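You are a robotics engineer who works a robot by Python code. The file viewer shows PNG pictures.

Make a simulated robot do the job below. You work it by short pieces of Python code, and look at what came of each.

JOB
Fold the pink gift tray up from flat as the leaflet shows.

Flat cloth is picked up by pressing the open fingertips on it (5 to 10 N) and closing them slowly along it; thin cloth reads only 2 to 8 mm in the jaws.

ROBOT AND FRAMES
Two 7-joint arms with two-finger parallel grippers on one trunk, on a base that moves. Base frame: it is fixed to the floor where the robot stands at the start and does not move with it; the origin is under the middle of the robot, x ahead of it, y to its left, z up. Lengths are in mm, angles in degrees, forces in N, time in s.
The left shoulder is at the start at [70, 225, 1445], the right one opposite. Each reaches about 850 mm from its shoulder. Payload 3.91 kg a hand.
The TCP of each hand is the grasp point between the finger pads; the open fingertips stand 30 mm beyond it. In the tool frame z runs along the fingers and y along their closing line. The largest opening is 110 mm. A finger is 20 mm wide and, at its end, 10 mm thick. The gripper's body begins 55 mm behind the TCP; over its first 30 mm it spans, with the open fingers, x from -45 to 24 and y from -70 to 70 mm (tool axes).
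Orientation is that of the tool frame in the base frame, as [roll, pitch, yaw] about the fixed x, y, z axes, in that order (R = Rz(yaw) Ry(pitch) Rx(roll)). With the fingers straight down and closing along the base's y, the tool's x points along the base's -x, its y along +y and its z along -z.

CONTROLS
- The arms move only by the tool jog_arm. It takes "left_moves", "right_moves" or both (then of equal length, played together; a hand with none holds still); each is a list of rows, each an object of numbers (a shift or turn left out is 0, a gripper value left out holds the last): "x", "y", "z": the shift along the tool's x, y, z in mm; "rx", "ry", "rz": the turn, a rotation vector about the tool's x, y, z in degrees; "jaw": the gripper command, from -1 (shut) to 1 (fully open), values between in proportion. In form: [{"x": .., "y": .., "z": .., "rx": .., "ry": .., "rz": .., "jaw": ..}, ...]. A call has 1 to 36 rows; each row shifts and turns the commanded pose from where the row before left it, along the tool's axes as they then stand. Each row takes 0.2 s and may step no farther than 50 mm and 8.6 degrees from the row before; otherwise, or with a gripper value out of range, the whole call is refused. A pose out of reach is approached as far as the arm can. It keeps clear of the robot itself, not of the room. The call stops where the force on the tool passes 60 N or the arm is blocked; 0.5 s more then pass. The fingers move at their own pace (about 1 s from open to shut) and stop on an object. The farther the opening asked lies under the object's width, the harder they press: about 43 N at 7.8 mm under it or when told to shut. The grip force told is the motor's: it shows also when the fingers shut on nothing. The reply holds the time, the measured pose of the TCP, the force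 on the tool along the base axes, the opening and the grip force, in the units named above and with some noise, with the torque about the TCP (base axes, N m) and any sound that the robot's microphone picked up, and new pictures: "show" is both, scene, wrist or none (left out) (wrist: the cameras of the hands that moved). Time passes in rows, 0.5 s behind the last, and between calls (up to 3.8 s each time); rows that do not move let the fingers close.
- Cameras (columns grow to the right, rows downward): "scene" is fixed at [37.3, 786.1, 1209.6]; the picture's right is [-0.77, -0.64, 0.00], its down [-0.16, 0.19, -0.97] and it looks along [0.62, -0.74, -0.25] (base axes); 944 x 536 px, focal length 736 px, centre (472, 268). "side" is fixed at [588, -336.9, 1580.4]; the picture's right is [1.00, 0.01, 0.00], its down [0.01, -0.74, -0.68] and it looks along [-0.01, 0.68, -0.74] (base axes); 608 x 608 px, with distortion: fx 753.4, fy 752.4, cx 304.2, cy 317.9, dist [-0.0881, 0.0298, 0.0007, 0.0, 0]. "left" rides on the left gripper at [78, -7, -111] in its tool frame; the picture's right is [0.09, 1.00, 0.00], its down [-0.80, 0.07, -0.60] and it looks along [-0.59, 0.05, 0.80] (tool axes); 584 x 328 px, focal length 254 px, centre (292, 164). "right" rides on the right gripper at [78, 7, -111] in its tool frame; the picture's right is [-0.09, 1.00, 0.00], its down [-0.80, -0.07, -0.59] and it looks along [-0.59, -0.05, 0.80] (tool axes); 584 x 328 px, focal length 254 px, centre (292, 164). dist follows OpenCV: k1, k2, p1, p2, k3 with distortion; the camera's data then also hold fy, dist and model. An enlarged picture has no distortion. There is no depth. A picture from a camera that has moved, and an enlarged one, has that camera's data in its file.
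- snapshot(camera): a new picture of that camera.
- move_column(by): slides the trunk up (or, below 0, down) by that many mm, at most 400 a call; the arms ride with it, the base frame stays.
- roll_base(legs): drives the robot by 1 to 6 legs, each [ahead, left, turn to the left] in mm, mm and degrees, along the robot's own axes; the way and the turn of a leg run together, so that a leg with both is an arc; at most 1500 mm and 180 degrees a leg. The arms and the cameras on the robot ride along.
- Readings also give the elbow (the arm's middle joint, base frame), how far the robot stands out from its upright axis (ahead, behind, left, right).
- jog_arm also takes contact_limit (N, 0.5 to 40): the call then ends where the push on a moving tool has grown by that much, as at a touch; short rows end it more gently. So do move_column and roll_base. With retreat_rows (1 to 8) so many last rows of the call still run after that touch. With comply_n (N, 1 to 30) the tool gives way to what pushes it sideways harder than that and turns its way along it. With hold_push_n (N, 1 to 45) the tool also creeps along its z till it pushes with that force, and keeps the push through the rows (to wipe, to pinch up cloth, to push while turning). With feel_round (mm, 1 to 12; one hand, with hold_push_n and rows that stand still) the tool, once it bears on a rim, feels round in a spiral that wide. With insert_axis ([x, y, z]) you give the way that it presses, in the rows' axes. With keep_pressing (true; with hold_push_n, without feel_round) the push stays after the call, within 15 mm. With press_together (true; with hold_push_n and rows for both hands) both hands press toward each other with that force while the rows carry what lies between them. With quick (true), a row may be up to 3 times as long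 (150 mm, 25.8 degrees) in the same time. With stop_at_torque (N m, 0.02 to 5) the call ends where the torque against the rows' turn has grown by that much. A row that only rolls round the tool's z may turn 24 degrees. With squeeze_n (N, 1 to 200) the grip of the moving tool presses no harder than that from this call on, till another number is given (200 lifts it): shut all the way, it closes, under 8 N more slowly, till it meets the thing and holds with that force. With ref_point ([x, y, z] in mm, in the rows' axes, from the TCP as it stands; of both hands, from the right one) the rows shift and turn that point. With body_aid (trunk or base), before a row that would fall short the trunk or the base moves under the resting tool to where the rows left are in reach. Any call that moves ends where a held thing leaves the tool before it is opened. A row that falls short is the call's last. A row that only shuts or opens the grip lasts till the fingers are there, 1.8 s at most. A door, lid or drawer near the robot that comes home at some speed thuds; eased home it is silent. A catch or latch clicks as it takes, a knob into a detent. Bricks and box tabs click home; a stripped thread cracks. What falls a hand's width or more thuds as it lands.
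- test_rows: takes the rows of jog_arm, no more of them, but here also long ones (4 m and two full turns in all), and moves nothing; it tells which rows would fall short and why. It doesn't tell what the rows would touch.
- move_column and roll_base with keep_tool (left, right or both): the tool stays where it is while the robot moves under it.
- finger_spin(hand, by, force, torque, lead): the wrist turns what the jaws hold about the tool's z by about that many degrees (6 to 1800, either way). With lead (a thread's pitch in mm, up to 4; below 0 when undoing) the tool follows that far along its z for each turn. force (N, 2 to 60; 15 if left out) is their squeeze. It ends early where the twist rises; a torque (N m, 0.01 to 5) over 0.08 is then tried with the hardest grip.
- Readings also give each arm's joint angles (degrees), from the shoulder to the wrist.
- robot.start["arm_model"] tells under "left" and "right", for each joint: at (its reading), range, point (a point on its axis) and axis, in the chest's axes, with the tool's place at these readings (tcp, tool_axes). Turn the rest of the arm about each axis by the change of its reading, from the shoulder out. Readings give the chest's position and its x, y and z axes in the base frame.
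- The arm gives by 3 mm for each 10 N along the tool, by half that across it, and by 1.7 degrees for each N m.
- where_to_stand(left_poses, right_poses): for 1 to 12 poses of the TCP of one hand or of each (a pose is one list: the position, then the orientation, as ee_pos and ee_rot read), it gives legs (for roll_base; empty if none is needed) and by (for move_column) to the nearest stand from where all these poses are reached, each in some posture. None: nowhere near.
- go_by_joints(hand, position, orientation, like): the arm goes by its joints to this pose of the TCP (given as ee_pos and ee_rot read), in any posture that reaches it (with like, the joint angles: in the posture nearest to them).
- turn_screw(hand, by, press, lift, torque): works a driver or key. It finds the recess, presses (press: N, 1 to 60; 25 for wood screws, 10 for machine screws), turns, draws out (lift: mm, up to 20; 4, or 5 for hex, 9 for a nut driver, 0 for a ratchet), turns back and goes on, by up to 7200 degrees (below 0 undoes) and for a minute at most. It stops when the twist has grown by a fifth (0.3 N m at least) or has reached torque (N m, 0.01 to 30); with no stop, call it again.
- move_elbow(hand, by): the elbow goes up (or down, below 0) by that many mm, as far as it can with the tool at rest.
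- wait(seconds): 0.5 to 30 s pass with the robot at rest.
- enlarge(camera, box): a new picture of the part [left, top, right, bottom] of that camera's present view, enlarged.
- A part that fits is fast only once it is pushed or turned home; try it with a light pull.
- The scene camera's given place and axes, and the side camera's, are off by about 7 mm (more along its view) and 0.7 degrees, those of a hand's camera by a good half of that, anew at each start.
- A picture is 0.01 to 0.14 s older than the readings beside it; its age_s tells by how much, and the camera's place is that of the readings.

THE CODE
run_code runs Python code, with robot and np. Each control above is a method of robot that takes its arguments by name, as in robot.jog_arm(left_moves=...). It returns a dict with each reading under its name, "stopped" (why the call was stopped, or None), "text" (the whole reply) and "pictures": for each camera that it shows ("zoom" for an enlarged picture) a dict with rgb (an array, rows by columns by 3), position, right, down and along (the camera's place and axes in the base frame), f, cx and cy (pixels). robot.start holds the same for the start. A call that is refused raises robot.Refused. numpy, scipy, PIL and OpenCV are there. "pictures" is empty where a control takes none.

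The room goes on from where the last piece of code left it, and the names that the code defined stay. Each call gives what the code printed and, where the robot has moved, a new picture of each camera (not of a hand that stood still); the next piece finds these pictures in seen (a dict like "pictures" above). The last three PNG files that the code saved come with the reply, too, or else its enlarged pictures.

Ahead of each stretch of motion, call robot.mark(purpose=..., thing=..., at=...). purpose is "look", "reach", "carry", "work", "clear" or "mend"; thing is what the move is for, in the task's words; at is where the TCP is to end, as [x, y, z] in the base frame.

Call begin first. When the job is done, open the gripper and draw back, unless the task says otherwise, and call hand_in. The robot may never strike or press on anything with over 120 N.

Request:
begin()

```text
The code runs in /workdir/runs/start0.
time_s: 0.0
left_ee_pos: [435.0, 405.5, 1137.9]
left_ee_rot: [-179.9, -0.1, -180.0]
left_force: [-0.5, -0.5, -0.1]
left_moment: [0.0, 0.03, 0.0]
left_gripper_width: 110.0
left_grasp_force: 0.0
left_joint angles: [-40.0, 125.8, 11.5, 105.7, -50.3, 17.0, 128.4]
left_elbow: [200.2, 469.2, 1568.6]
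right_ee_pos: [375.2, -23.4, 1083.3]
right_ee_rot: [-179.9, -0.1, -180.0]
right_force: [0.2, -0.4, 0.0]
right_moment: [0.04, 0.01, -0.01]
right_gripper_width: 109.8
right_grasp_force: 0.1
right_joint angles: [1.3, 0.3, -34.5, 113.3, 2.3, -114.1, 32.4]
right_elbow: [94.6, -214.3, 1145.7]
trunk travel left (down, up): [-940.0, 0.0]
robot x, y, heading: [-0.7, -1.6, -0.1]
stands out: [487.0, 265.0, 546.0, 288.0]
chest position: [4.5, 2.7, 1444.2]
chest axes: [[1.0, 0.0, -0.0031], [0.0, 1.0, -0.0018], [0.0031, 0.0018, 1.0]]
at 0 s; pictures: scene, right, left, side
```

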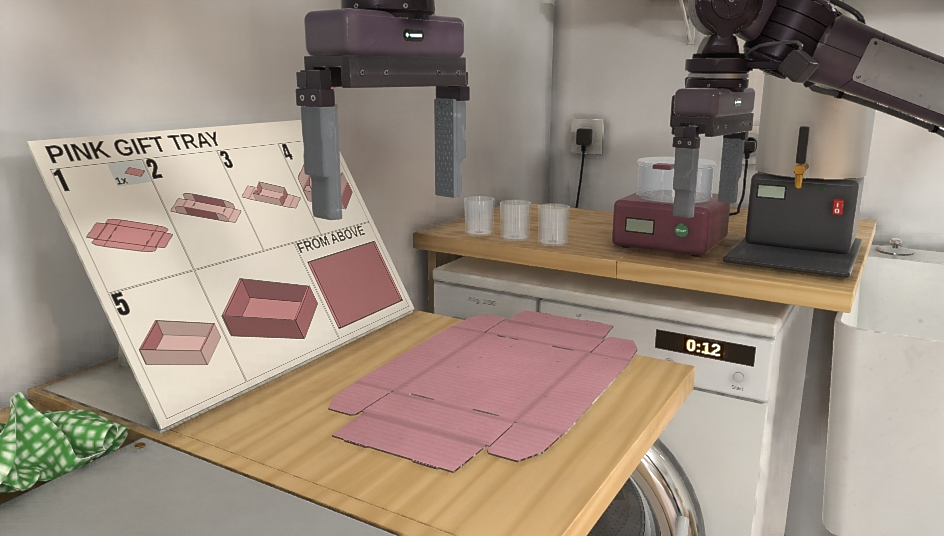

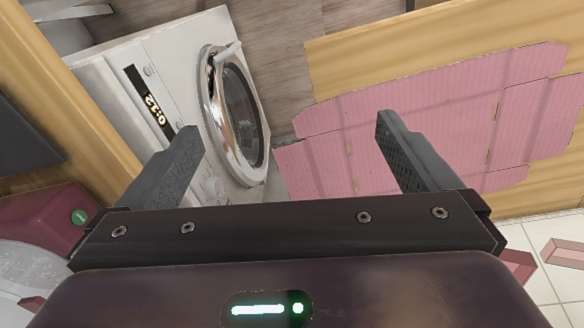

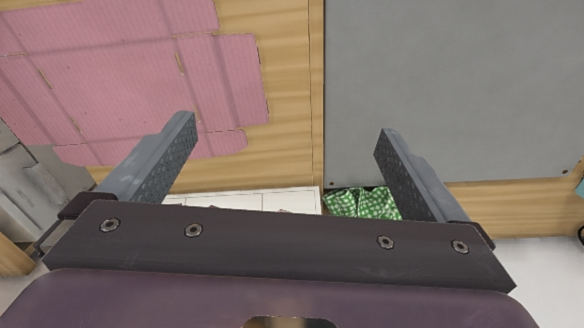

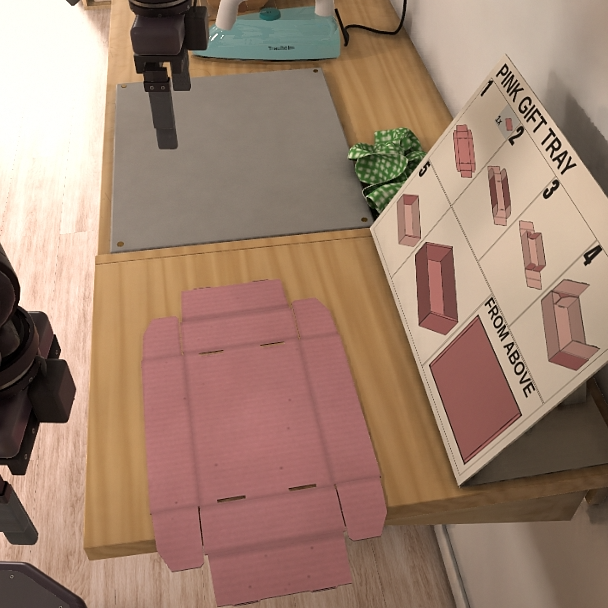

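```python
from PIL import Image
import json
print(robot.start.keys())
def sv(p,name): Image.fromarray(p['rgb']).save(name)
r=robot.enlarge(camera='scene',box=[20,110,420,440]); sv(r['pictures']['zoom'],'a.png'); print(r['text']); print(r['pictures']['zoom']['rgb'].shape)
r=robot.enlarge(camera='side',box=[440,100,608,390]); sv(r['pictures']['zoom'],'b.png')
r=robot.enlarge(camera='scene',box=[310,290,660,490]); sv(r['pictures']['zoom'],'c.png')
print({k:v for k,v in r['pictures']['zoom'].items() if k!='rgb'})
print(robot.start['arm_model'])
for c,p in robot.start['pictures'].items(): print(c,{k:v for k,v in p.items() if k!='rgb'})
```

```text
dict_keys(['stopped', 'text', 'time_s', 'left_ee_pos', 'left_ee_rot', 'left_force', 'left_moment', 'left_gripper_width', 'left_grasp_force', 'left_joint angles', 'left_elbow', 'right_ee_pos', 'right_ee_rot', 'right_force', 'right_moment', 'right_gripper_width', 'right_grasp_force', 'right_joint angles', 'right_elbow', 'trunk travel left (down, up)', 'robot x, y, heading', 'stands out', 'chest position', 'chest axes', 'pictures', 'arm_model'])
1.62 times; it has an f, cx and cy of its own
(536, 944, 3)
{'position': array([  37.3,  786.1, 1209.6]), 'right': array([-0.7668, -0.6419,  0.    ]), 'down': array([-0.1582,  0.189 , -0.9692]), 'along': array([ 0.6221, -0.7431, -0.2464]), 'f': 1973.3, 'cx': 437.2, 'cy': -59.0, 'age_s': 0.108}
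{'left': {'at': [-40.02, 125.81, 11.47, 105.73, -50.33, 17.0, 128.42], 'range': [[-66.0, 170.0], [-23.0, 147.0], [-147.0, 147.0], [2.0, 144.0], [-84.0, 84.0], [-115.0, 115.0], [-172.0, 172.0]], 'point': [[65.5, 152.4, 0.7], [65.5, 222.4, 0.8], [99.2, 295.4, 41.4], [195.1, 463.2, 125.9], [412.8, 383.9, -41.3], [426.7, 401.2, -112.9], [427.0, 401.4, -167.9]], 'axis': [[0.0, -1.0, -0.0018], [0.7679, 0.0011, -0.6406], [-0.3749, -0.8101, -0.4507], [-0.3564, 0.5748, -0.7366], [-0.5928, -0.7485, -0.2972], [-0.7834, 0.6215, -0.0025], [-0.0051, -0.0024, 1.0]], 'slides': [False, False, False, False, False, False, False], 'tcp': [427.7, 401.7, -302.9], 'tool_axes': [[-1.0, 0.0001, -0.0051], [0.0001, 1.0, 0.0024], [0.0051, 0.0024, -1.0]]}, 'right': {'at': [1.27, 0.3, -34.46, 113.33, 2.29, -114.1, 32.36], 'range': [[-66.0, 170.0], [-23.0, 147.0], [-147.0, 147.0], [2.0, 144.0], [-84.0, 84.0], [-115.0, 115.0], [-172.0, 172.0]], 'point': [[65.5, -157.6, 0.1], [65.5, -227.6, 0.0], [67.8, -227.9, -90.0], [89.6, -217.3, -299.5], [309.4, -64.4, -200.0], [367.1, -27.8, -168.9], [367.4, -27.7, -223.9]], 'axis': [[0.0, -1.0, -0.0018], [-0.9997, 0.0, -0.0252], [0.0252, -0.0035, -0.9997], [0.5656, -0.8245, 0.0171], [0.3496, 0.2209, -0.9105], [0.5352, -0.8447, 0.0006], [0.0052, 0.0026, -1.0]], 'slides': [False, False, False, False, False, False, False], 'tcp': [368.1, -27.4, -358.9], 'tool_axes': [[-1.0, 0.0, -0.0052], [0.0, 1.0, 0.0026], [0.0052, 0.0026, -1.0]]}}
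scene {'position': array([  37.3,  786.1, 1209.6]), 'right': array([-0.7668, -0.6419,  0.    ]), 'down': array([-0.1582,  0.189 , -0.9692]), 'along': array([ 0.6221, -0.7431, -0.2464]), 'f': 736.3, 'cx': 472.0, 'cy': 268.0, 'age_s': 0.108}
right {'position': array([ 296.4,  -16.3, 1193.7]), 'right': array([8.750e-02, 9.961e-01, 2.000e-04]), 'down': array([ 0.8016, -0.0705,  0.5937]), 'along': array([ 0.5914, -0.0519, -0.8047]), 'f': 253.8, 'cx': 292.0, 'cy': 164.0, 'age_s': 0.096}
left {'position': array([ 357.8,  399.4, 1249.2]), 'right': array([-0.0861,  0.9963, -0.001 ]), 'down': array([0.8019, 0.0699, 0.5932]), 'along': array([ 0.5911,  0.0503, -0.805 ]), 'f': 253.8, 'cx': 292.0, 'cy': 164.0, 'age_s': 0.096}
side {'position': array([ 588. , -336.9, 1580.4]), 'right': array([1.    , 0.0083, 0.    ]), 'down': array([ 0.0061, -0.7366, -0.6763]), 'along': array([-0.0056,  0.6763, -0.7366]), 'f': 753.4, 'cx': 304.2, 'cy': 317.9, 'fy': 752.4, 'dist': array([-0.0881,  0.0298,  0.0007,  0.    ,  0.    ]), 'model': 'radial', 'age_s': 0.118}
at 0 s; pictures: a.png, b.png, c.png
```

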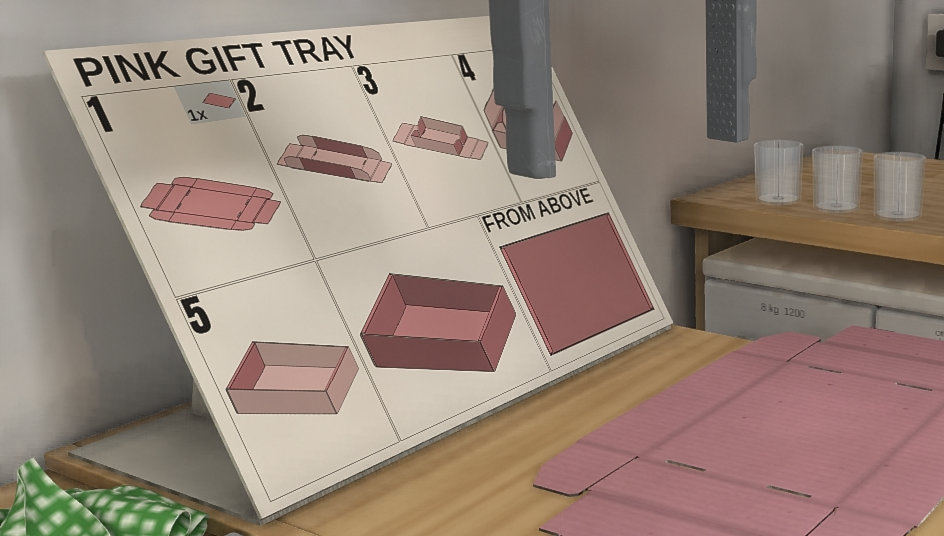

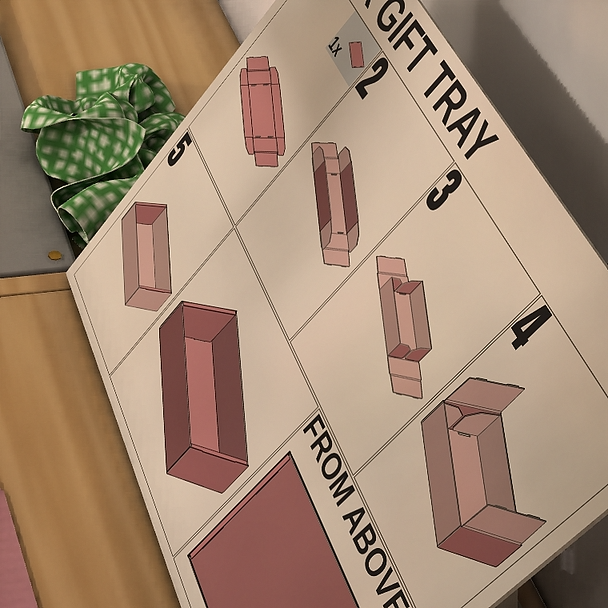

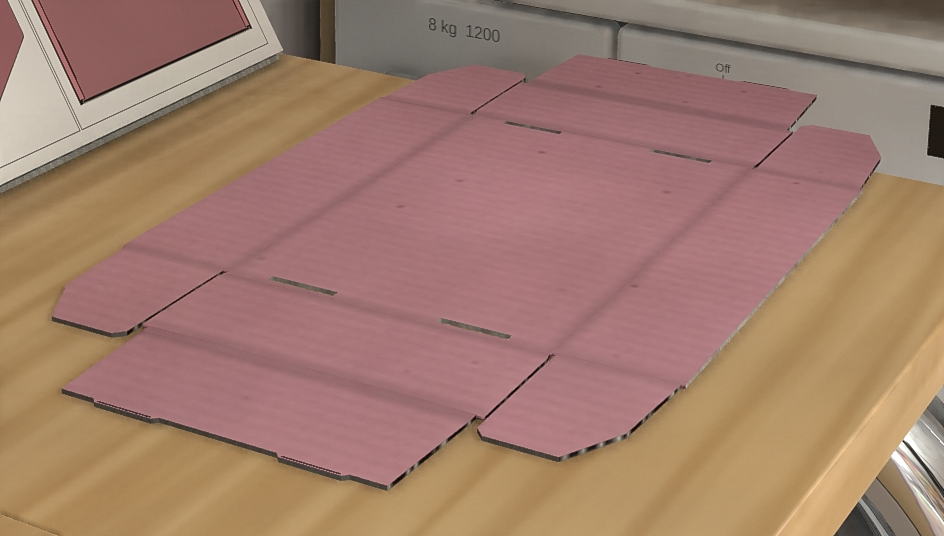

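```python
Z={}
def zoom(cam,box,name):
    r=robot.enlarge(camera=cam,box=box); p=r['pictures']['zoom']; Z[name]=p; sv(p,name+'.png'); return p
zoom('scene',[150,160,310,250],'a')
zoom('side',[500,210,608,380],'b')
zoom('side',[110,270,430,608],'c')
print({k:v for k,v in Z['c'].items() if k!='rgb'})
```

```text
{'position': array([ 588. , -336.9, 1580.4]), 'right': array([1.    , 0.0083, 0.    ]), 'down': array([ 0.0061, -0.7366, -0.6763]), 'along': array([-0.0056,  0.6763, -0.7366]), 'f': 1332.2, 'cx': 365.8, 'cy': 85.3, 'age_s': 0.118}
at 0 s; pictures: a.png, b.png, c.png
```

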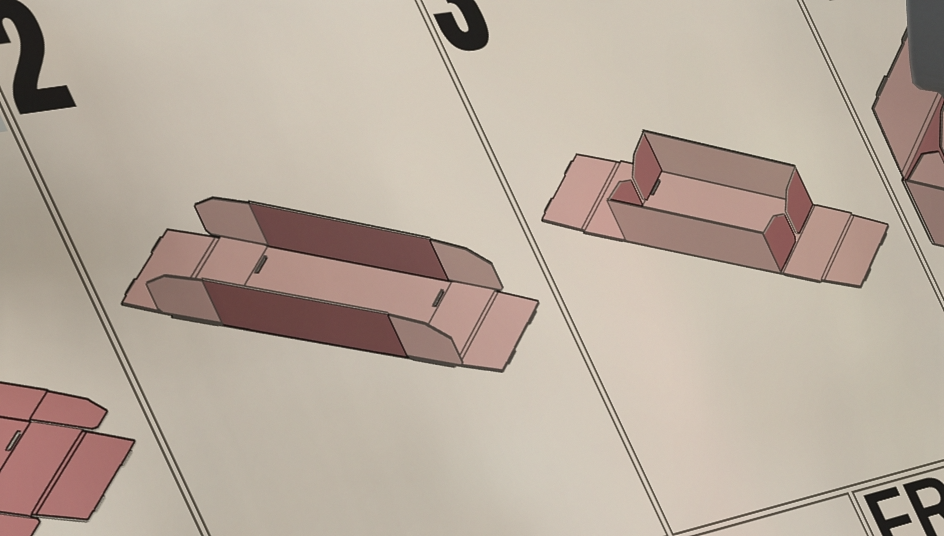

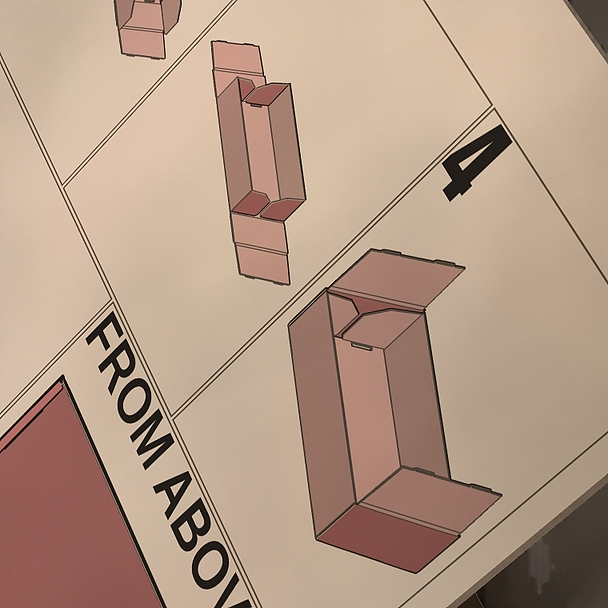

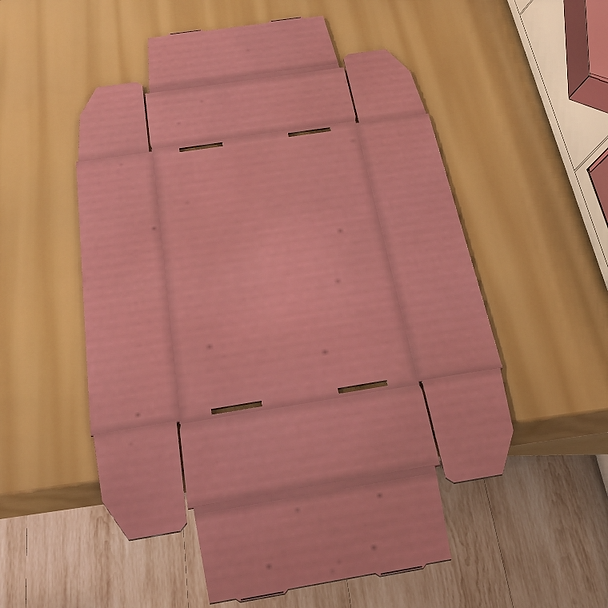

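```python
def ray(p,u,v):
    d=np.array(p['along'])+np.array(p['right'])*(u-p['cx'])/p['f']+np.array(p['down'])*(v-p['cy'])/p.get('fy',p['f'])
    return np.array(p['position'],float),d/np.linalg.norm(d)
def tri(*rays):
    A=np.zeros((3,3));b=np.zeros(3)
    for o,d in rays:
        M=np.eye(3)-np.outer(d,d);A+=M;b+=M@o
    X=np.linalg.solve(A,b)
    return X,[float(np.linalg.norm((np.eye(3)-np.outer(d,d))@(X-o))) for o,d in rays]
def onz(p,u,v,z):
    o,d=ray(p,u,v); return o+d*(z-o[2])/d[2]
np.set_printoptions(precision=1,suppress=True,linewidth=150)
S=Z['c']
C=zoom('scene',[310,290,660,490],'sc0')
for a,b in [((224,272),(357,122)),((551,356),(150,151)),((472,113),(421,381)),((755,168),(179,423)),((62,390),(324,17)),((388,486),(149,38)),((577,55),(452,561)),((816,95),(210,603))]:
    print(tri(ray(C,*a),ray(S,*b)))
L=zoom('left',[0,0,292,180],'l0')
R=zoom('right',[260,20,584,220],'r0')
```

```text
(array([578.3, 271.7, 881.7]), [1.9735157986746197, 1.9735157986746559])
(array([435.9, 244.1, 880. ]), [0.08454211554430129, 0.08454211554425999])
(array([617.6,  65.2, 886.3]), [0.6124550086106192, 0.6124550086106055])
(array([475.9,  36.6, 884.2]), [1.755827054959979, 1.7558270549598607])
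(array([552. , 377.6, 879.5]), [1.8137771155083293, 1.8137771155084506])
(array([421.8, 352.5, 879.3]), [0.49238125369233315, 0.49238125369220714])
(array([632.1, -43.1, 887.1]), [0.7579783118952248, 0.7579783118950355])
(array([503. , -67.6, 886.6]), [1.75623810958291, 1.7562381095828306])
at 0 s; pictures: sc0.png, l0.png, r0.png
```

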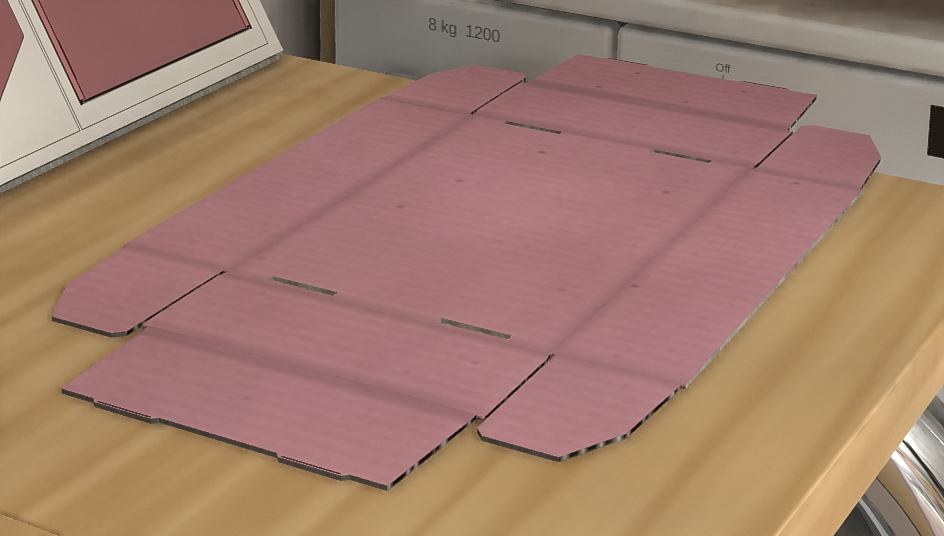

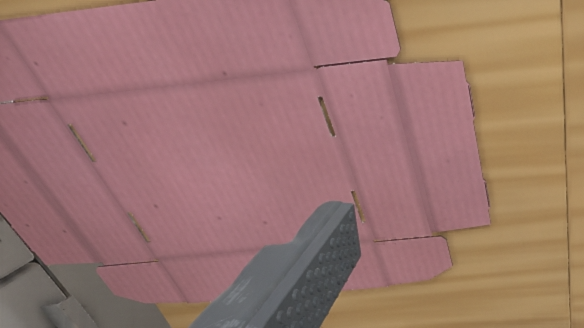

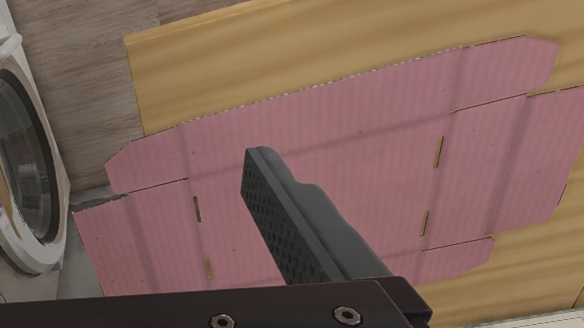

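```python
import cv2
def proj(p,X):
    X=np.asarray(X,float)-np.array(p['position'])
    z=X@np.array(p['along']); 
    return np.stack([p['cx']+p['f']*(X@np.array(p['right']))/z, p['cy']+p.get('fy',p['f'])*(X@np.array(p['down']))/z],-1)
zoom('side',[130,270,250,390],'s1');zoom('side',[240,265,360,385],'s2');zoom('side',[135,480,263,608],'s3');zoom('side',[270,465,400,595],'s4')
im=np.vstack([np.hstack([Z['s1']['rgb'],Z['s2']['rgb']]),np.hstack([Z['s3']['rgb'],Z['s4']['rgb']])])
zoom('scene',[320,360,560,480],'t1');zoom('scene',[440,300,650,380],'t2')
Image.fromarray(im).save('q.png')
```

```text
at 0 s; pictures: t1.png, t2.png, q.png
```

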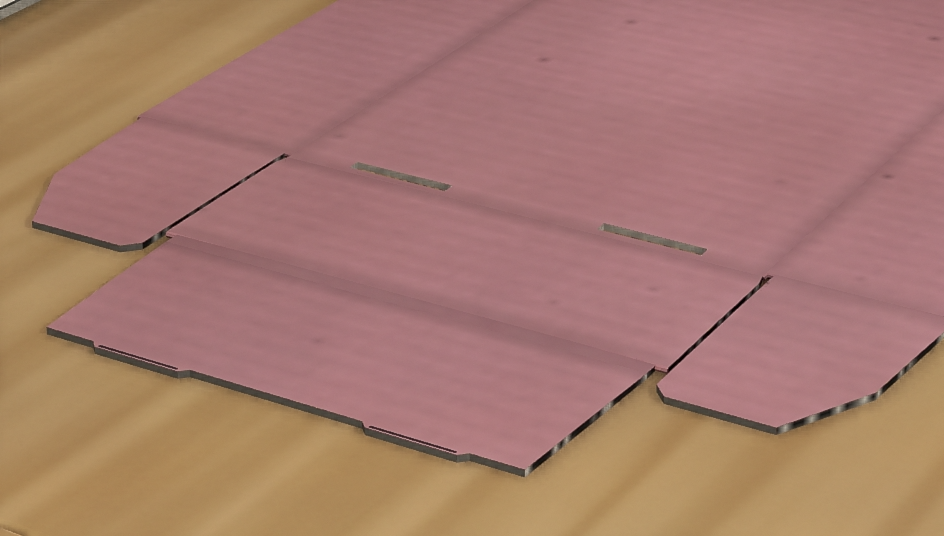

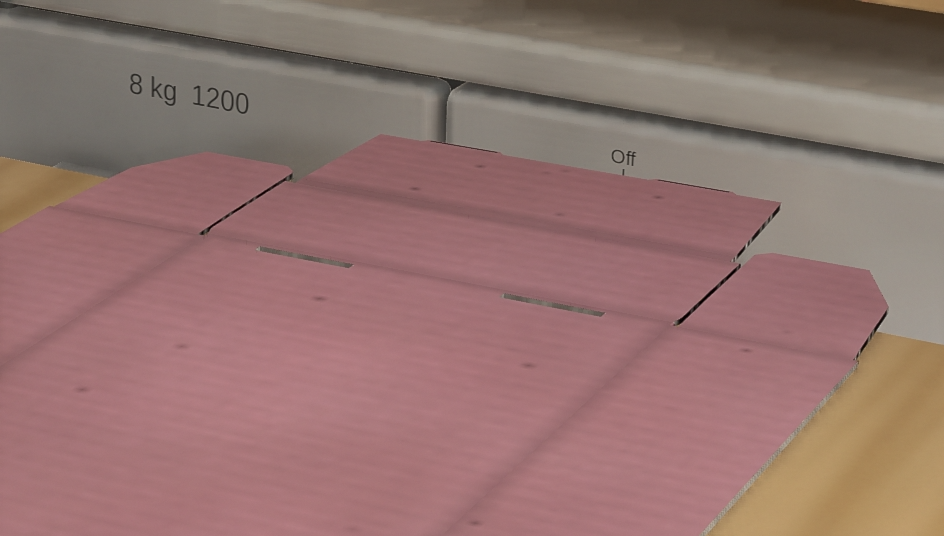

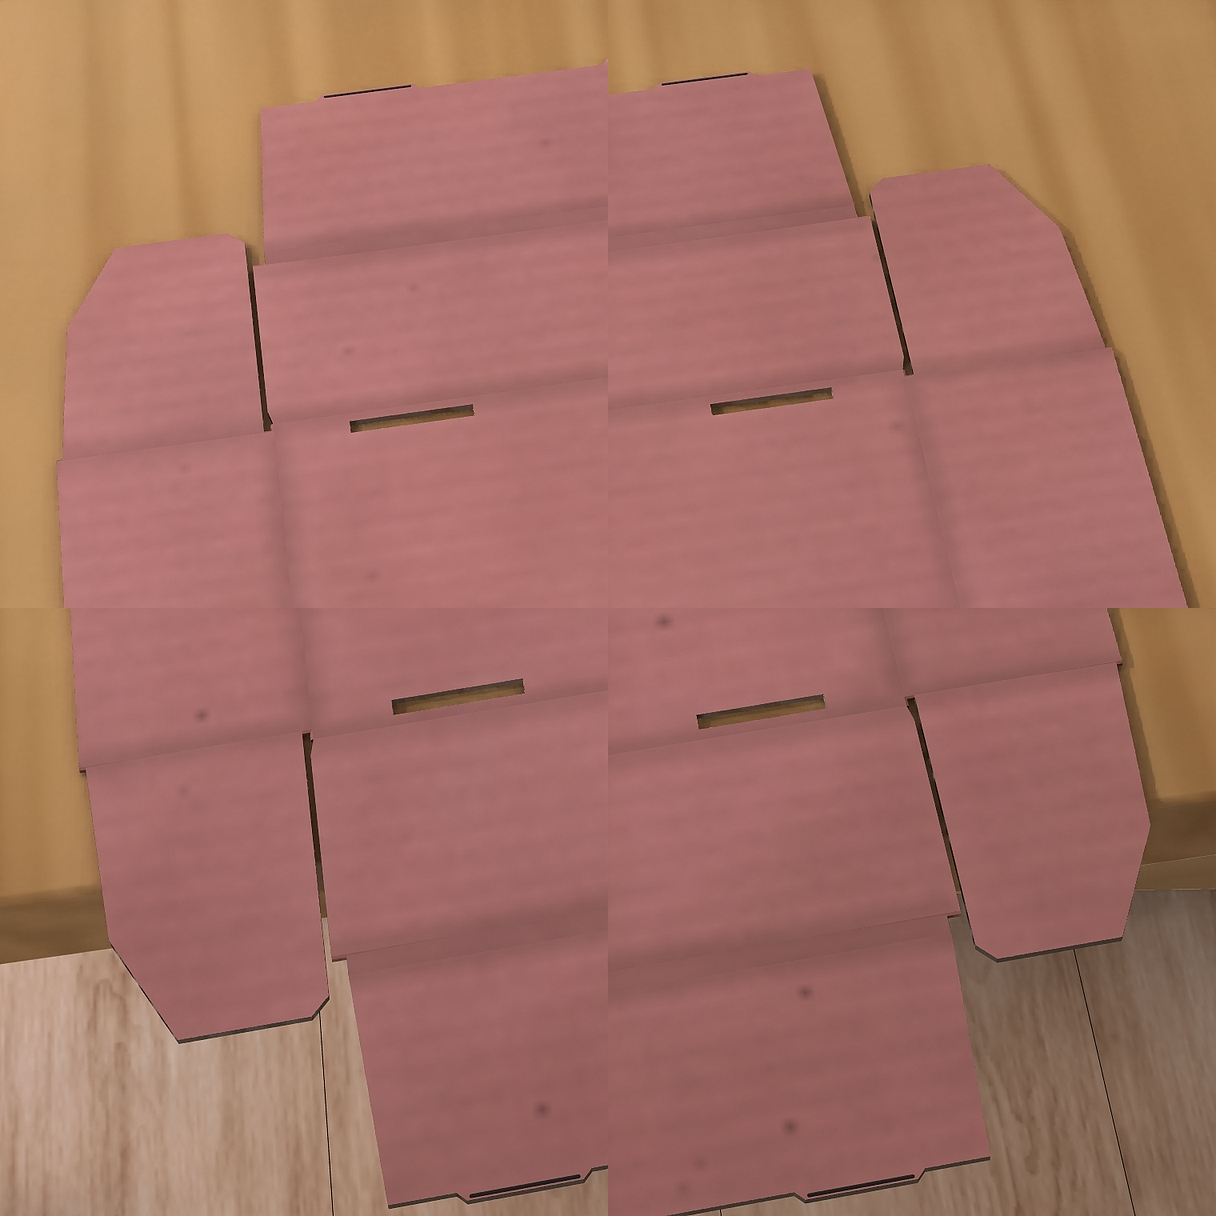

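```python
zoom('scene',[280,60,480,230],'f1');zoom('scene',[620,0,860,230],'f2');zoom('side',[110,0,270,160],'f3')
```

```text
at 0 s; pictures: f1.png, f2.png, f3.png
```

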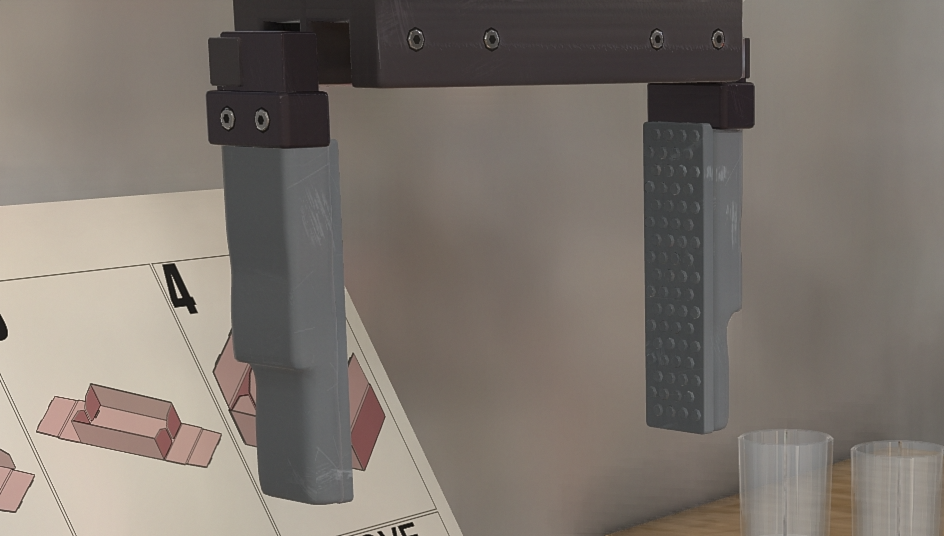

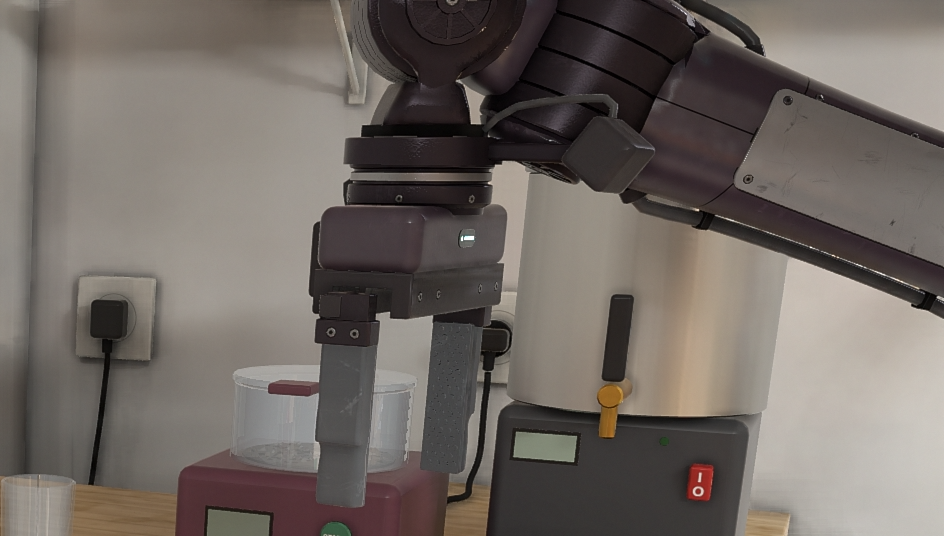

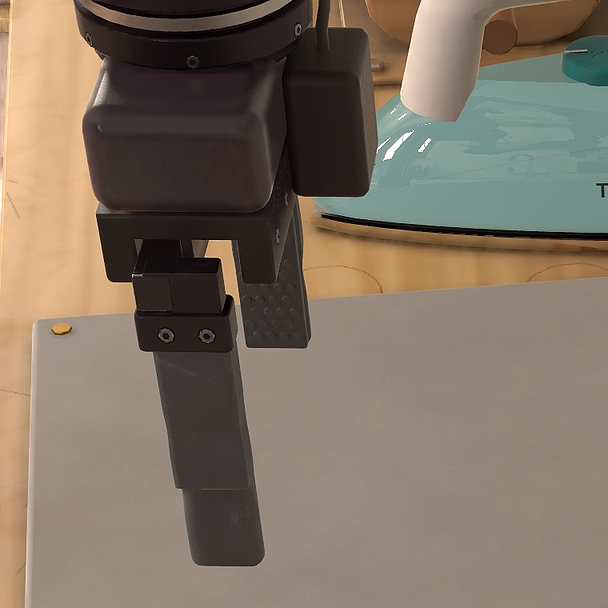

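```python
from scipy.spatial.transform import Rotation as Rot
from scipy.optimize import least_squares
camof={'s1':'side','s2':'side','s3':'side','s4':'side','f3':'side','c':'side','t1':'scene','t2':'scene','f1':'scene','f2':'scene','sc0':'scene','l0':'left','r0':'right'}
obs={'A':[('s2',300,374),('t1',286,155),('l0',374,241),('r0',421,251)],
'B':[('s1',267,431),('t1',769,276),('l0',315,67),('r0',451,112)],
'C':[('s4',302,89),('t2',203,234),('l0',158,262)],
'D':[('s3',307,125),('t2',676,325),('l0',48,98),('r0',188,178)],
'E':[('s2',204,69),('t1',47,326),('l0',490,225),('r0',550,219)],
'F':[('s1',261,108),('t1',526,468),('l0',464,61)],
'G':[('s4',382,548),('t2',381,135)],
'H':[('s3',389,596),('t2',780,203),('r0',74,211)]}
known=[('f1',646,429,(445,350.5,1107.9)),('f1',710,434,(425,350.5,1107.9)),('f1',353,502,(425,460.5,1107.9)),
('f3',246,347,(425,460.5,1107.9)),('f3',309,348,(445,460.5,1107.9)),('f3',191,565,(425,340.5,1107.9)),('f3',265,565,(445,340.5,1107.9)),
('f2',421,470,(385.2,-78.4,1053.3)),('f2',461,473,(365.2,-78.4,1053.3)),('f2',365,507,(365.2,31.6,1053.3))]
cams=['scene','side','left','right']
def adj(p,c):
    q=dict(p);Rm=Rot.from_rotvec(np.radians(c[3:])).as_matrix()
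    q['position']=np.array(p['position'])+c[:3]
    for k in('right','down','along'): q[k]=Rm@np.array(p[k])
    return q
def res(x):
    cs={c:x[6*i:6*i+6] for i,c in enumerate(cams)}; z=x[24]; P=x[25:].reshape(-1,2); r=[]
    for c in cams:
        s=1 if c in('scene','side') else .6
        r+=list(cs[c][:3]/(5*s))+list(cs[c][3:]/(.5*s))
    for (k,o),xy in zip(obs.items(),P):
        for n,u,v in o: r+=list((proj(adj(Z[n],cs[camof[n]]),[*xy,z])-[u,v])/1.3)
    for n,u,v,X in known: r+=list((proj(adj(Z[n],cs[camof[n]]),X)-[u,v])/3)
    return np.array(r)
x0=np.r_[np.zeros(24),883,np.array([[578,272],[436,244],[618,65],[476,37],[552,378],[422,352],[632,-43],[503,-68]]).ravel()]
sol=least_squares(res,x0);x=sol.x
CAL={c:x[6*i:6*i+6] for i,c in enumerate(cams)};print(CAL,x[24],sol.cost);P=x[25:].reshape(-1,2);print(P)
print(np.sqrt(np.diag(np.linalg.inv(sol.jac.T@sol.jac)))[24:29])
ZT=x[24]
O=P[:4].mean(0); vv=(P[0]+P[1]+P[4]+P[5]-P[2]-P[3]-P[6]-P[7]); vv/=np.linalg.norm(vv); uu=np.array([vv[1],-vv[0]])
print(O,np.degrees(np.arctan2(uu[1],uu[0])))
def uv(n,a,b,z=None):
    X=onz(adj(Z[n],CAL[camof[n]]),a,b,ZT if z is None else z); return np.array([(X[:2]-O)@uu,(X[:2]-O)@vv]),X
for n,pts in {'s1':[(267,431),(272,423),(57,461),(67,328),(113,248),(230,234),(245,242),(254,266),(266,264),(261,108),(351,422),(351,432),(473,405),(324,95)],
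's3':[(307,125),(312,133),(80,161),(111,333),(179,431),(312,408),(329,386),(333,349),(347,347),(389,596),(392,93),(393,106),(524,85),(0,286)],
's4':[(302,89),(298,99),(513,53),(542,216),(513,329),(390,350),(352,304),(382,548),(600,183)],
's2':[(505,348),(453,228),(382,165),(263,216),(248,207)]}.items():
    for a,b in pts: print(n,a,b,*uv(n,a,b))
print('table',uv('r0',128,47,ZT-2)[1],uv('r0',145,135,ZT-2)[1],uv('r0',300,3,ZT-2)[1],uv('c',0,493,ZT-2)[1],uv('c',607,411,ZT-2)[1])
```

```text
{'scene': array([  9. , -11.2,  -4.8,   0.5,   0.7,   0.4]), 'side': array([-2.4,  1.3,  1. , -0.2, -0.5,  0.2]), 'left': array([ 0.9, -0.5, -3.4,  0.1,  0.2,  0.5]), 'right': array([ 0.6,  1.3,  2.1, -0. , -0.1,  0.2])} 873.0691625303957 27.005918694216074
[[578.8 275.9]
 [436.7 247.1]
 [619.5  71.6]
 [477.7  42.8]
 [551.4 381.3]
 [421.9 355.1]
 [634.7 -36.7]
 [505.7 -62.4]]
[1.  1.  0.9 0.7 0.9]
[528.2 159.4] 11.30780288959372
s1 267 431 [-72.6 103.5] [436.7 246.6 873.1]
s1 272 423 [-71.2 105.8] [437.6 249.2 873.1]
s1 57 461 [-122.8  103.1] [387.5 236.4 873.1]
s1 67 328 [-118.6  145.4] [383.3 278.7 873.1]
s1 113 248 [-106.1  170.3] [390.7 305.6 873.1]
s1 230 234 [-76.8 169.9] [419.6 310.9 873.1]
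s1 245 242 [-73.2 166.5] [423.7 308.2 873.1]
s1 254 266 [-71.6 157.9] [427.  300.1 873.1]
s1 266 264 [-68.6 158. ] [429.9 300.9 873.1]
s1 261 108 [-65.6 213.2] [422.  355.6 873.1]
s1 351 422 [-52.4 102.7] [456.7 249.8 873.1]
s1 351 432 [-52.7  99.6] [457.  246.7 873.1]
s1 473 405 [-22.7 102.8] [485.7 255.7 873.1]
s1 324 95 [-49.  215.1] [437.9 360.7 873.1]
s3 307 125 [ -72.2 -104.3] [477.8  42.9 873.1]
s3 312 133 [ -71.3 -106.5] [479.1  41.  873.1]
s3 80 161 [-122.8 -104. ] [428.2  33.3 873.1]
s3 111 333 [-118.2 -145.9] [440.9  -6.9 873.1]
s3 179 431 [-105.3 -170.4] [458.3 -28.4 873.1]
s3 312 408 [ -77.3 -170.5] [485.8 -22.9 873.1]
s3 329 386 [ -73.3 -166.3] [488.9 -18.  873.1]
s3 333 349 [ -71.6 -158.2] [488.9  -9.8 873.1]
s3 347 347 [ -68.6 -158.3] [491.9  -9.3 873.1]
s3 389 596 [ -65.5 -213.1] [505.7 -62.5 873.1]
s3 392 93 [-52.6 -99.8] [496.1  51.2 873.1]
s3 393 106 [ -52.7 -103.1] [496.7  47.9 873.1]
s3 524 85 [ -23.  -103.2] [525.9  53.7 873.1]
s3 0 286 [-141.2 -130.7] [415.3   3.5 873.1]
s4 302 89 [  72.5 -103.8] [619.6  71.8 873.1]
s4 298 99 [  71.  -106.1] [618.6  69.2 873.1]
s4 513 53 [ 123.  -103.4] [669.1  82.1 873.1]
s4 542 216 [ 118.9 -145.1] [673.2  40.4 873.1]
s4 513 329 [ 105.6 -170.3] [665.1  13.  873.1]
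s4 390 350 [  77.8 -170.2] [637.8   7.7 873.1]
s4 352 304 [  72.  -158.1] [629.8  18.4 873.1]
s4 382 548 [  66.  -213.2] [634.7 -36.7 873.1]
s4 600 183 [ 134.  -139.5] [686.9  48.9 873.1]
s2 505 348 [123.6 103.5] [629.  285.1 873.1]
s2 453 228 [119.3 145.4] [616.6 325.4 873.1]
s2 382 165 [105.9 170.5] [598.6 347.3 873.1]
s2 263 216 [ 72.5 158.1] [568.2 328.6 873.1]
s2 248 207 [ 69.3 161.9] [564.3 331.7 873.1]
table [367.9  -4.5 871.1] [436.4   6.  871.1] [349.7 114.6 871.1] [381.9  -1.8 871.1] [729.8  54.8 871.1]
at 0 s; pictures: none, as the robot has not moved
```

```python
SP=robot.start['pictures']
sc=adj(SP['scene'],CAL['scene']); rc=adj(SP['right'],CAL['right']); sd=adj(SP['side'],CAL['side'])
def und(u,v):
    p=SP['side'];K=np.array([[p['f'],0,p['cx']],[0,p['fy'],p['cy']],[0,0,1]])
    return cv2.undistortPoints(np.array([[[u,v]]],float),K,np.array(p['dist']),P=K)[0,0]
def tob(X): return np.array([(X[:2]-O)@uu,(X[:2]-O)@vv,X[2]-ZT])
X,e=tri(ray(sc,704,348),ray(rc,155,111));print('display',X,e,tob(X))
for nm,a,b in [('leaf bl',(161,430),(370,229)),('leaf br',(414,309),(459,486)),('leaf tl',(27,141),(506,54))]:
    X,e=tri(ray(sc,*a),ray(sd,*und(*b)));print(nm,X,e,tob(X))
# shelf front top edge: plane from the right camera's line
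o,d1=ray(rc,0,22);_,d2=ray(rc,118,180);n=np.cross(d1,d2)
for a in [(414,234),(617,262),(856,291)]:
    o2,d=ray(sc,*a);X=o2+d*((o-o2)@n)/(d@n);print('shelf',X,tob(X))
zoom('right',[0,0,330,230],'r1')
zoom('scene',[400,120,944,536],'t3')
```

```text
display [ 460.8 -264.4  793.5] [1.3767798721009195, 1.3767798721010172] [-149.1 -402.4  -79.6]
leaf bl [676.5 483.1 875.5] [0.43114724477286864, 0.4311472447727447] [209.  288.3   2.5]
leaf br [751.4  69.5 876.3] [0.13582873680631696, 0.1358287368063102] [ 201.3 -131.9    3.2]
leaf tl [ 824.7  509.5 1137.2] [0.8164177002143979, 0.8164177002142363] [359.4 285.2 264.1]
shelf [1096.  -278.9  877.4] [ 470.9 -541.1    4.4]
shelf [ 636.  -298.9  892.7] [  15.9 -470.5   19.7]
shelf [ 270.4 -306.9  912.6] [-344.2 -406.7   39.5]
at 0 s; pictures: r1.png, t3.png
```

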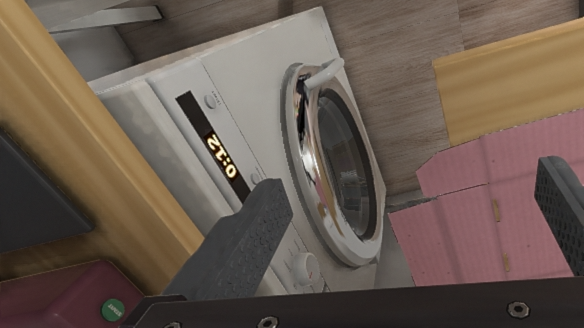

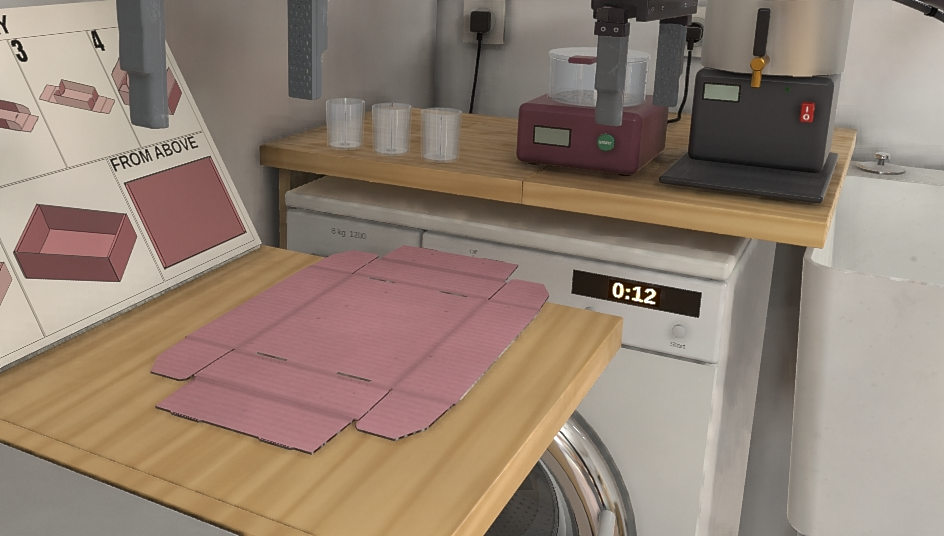

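```python
for z in (890,900,910,920):
    print(z,[tob(onz(sc,*a,z)) for a in [(414,234),(617,262),(856,291)]])
    print('   ',[tob(onz(adj(Z['r1'],CAL['right']),*a,z)) for a in [(0,5),(170,250)]])
YAW=np.degrees(np.arctan2(uu[1],uu[0]))
RB=Rot.from_euler('z',YAW,degrees=True)
def W(p): return RB.apply(np.array(p,float))+np.r_[O,ZT]
R0=Rot.from_matrix(np.diag([-1,1,-1.]))
def ori(yaw=0,tu=0,tv=0):
    # hand leaning toward +u by tu, toward +v by tv (table frame)
    return RB*Rot.from_rotvec([-tv,tu,0],degrees=True)*Rot.from_euler('z',yaw,degrees=True)*R0
def pose(tip,yaw=0,tu=0,tv=0):
    Rr=ori(yaw,tu,tv); return W(tip)-Rr.apply([0,0,30]),Rr
def pl(p): return [float(a) for a in p[0]]+[float(a) for a in p[1].as_euler('xyz',degrees=True)]
print(robot.where_to_stand(right_poses=[pl(pose([65,-155,-12],0,25)),pl(pose([-205,-155,-12],0,-25)),pl(pose([-142,-100,20],90)),pl(pose([-70,-215,-10],0,0,-30))],left_poses=[pl(pose([-70,0,0],0)),pl(pose([20,100,10],0)),pl(pose([-100,220,5],0,0,30))])['text'])
zoom('right',[280,0,584,110],'r2');zoom('side',[0,200,200,608],'s5');zoom('scene',[560,300,944,536],'t4')
```

```text
890 [array([ 439.3, -493.5,   16.9]), array([  19.1, -480.8,   16.9]), array([-343.6, -492.2,   16.9])]
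    [array([-322. , -418.6,   16.9]), array([ -96.6, -452.5,   16.9])]
900 [array([ 414.2, -455.6,   26.9]), array([   7.3, -443.4,   26.9]), array([-343.9, -454.4,   26.9])]
    [array([-320. , -409. ,   26.9]), array([-102. , -441.8,   26.9])]
910 [array([ 389. , -417.8,   36.9]), array([  -4.5, -405.9,   36.9]), array([-344.2, -416.6,   36.9])]
    [array([-318. , -399.4,   36.9]), array([-107.4, -431.1,   36.9])]
920 [array([ 363.9, -379.9,   46.9]), array([ -16.3, -368.5,   46.9]), array([-344.4, -378.8,   46.9])]
    [array([-316. , -389.9,   46.9]), array([-112.7, -420.4,   46.9])]
legs: [[225.0, 75.0, 0.0]]
by: -100.0
at 0 s; pictures: scene, side, r2.png, s5.png, t4.png
```

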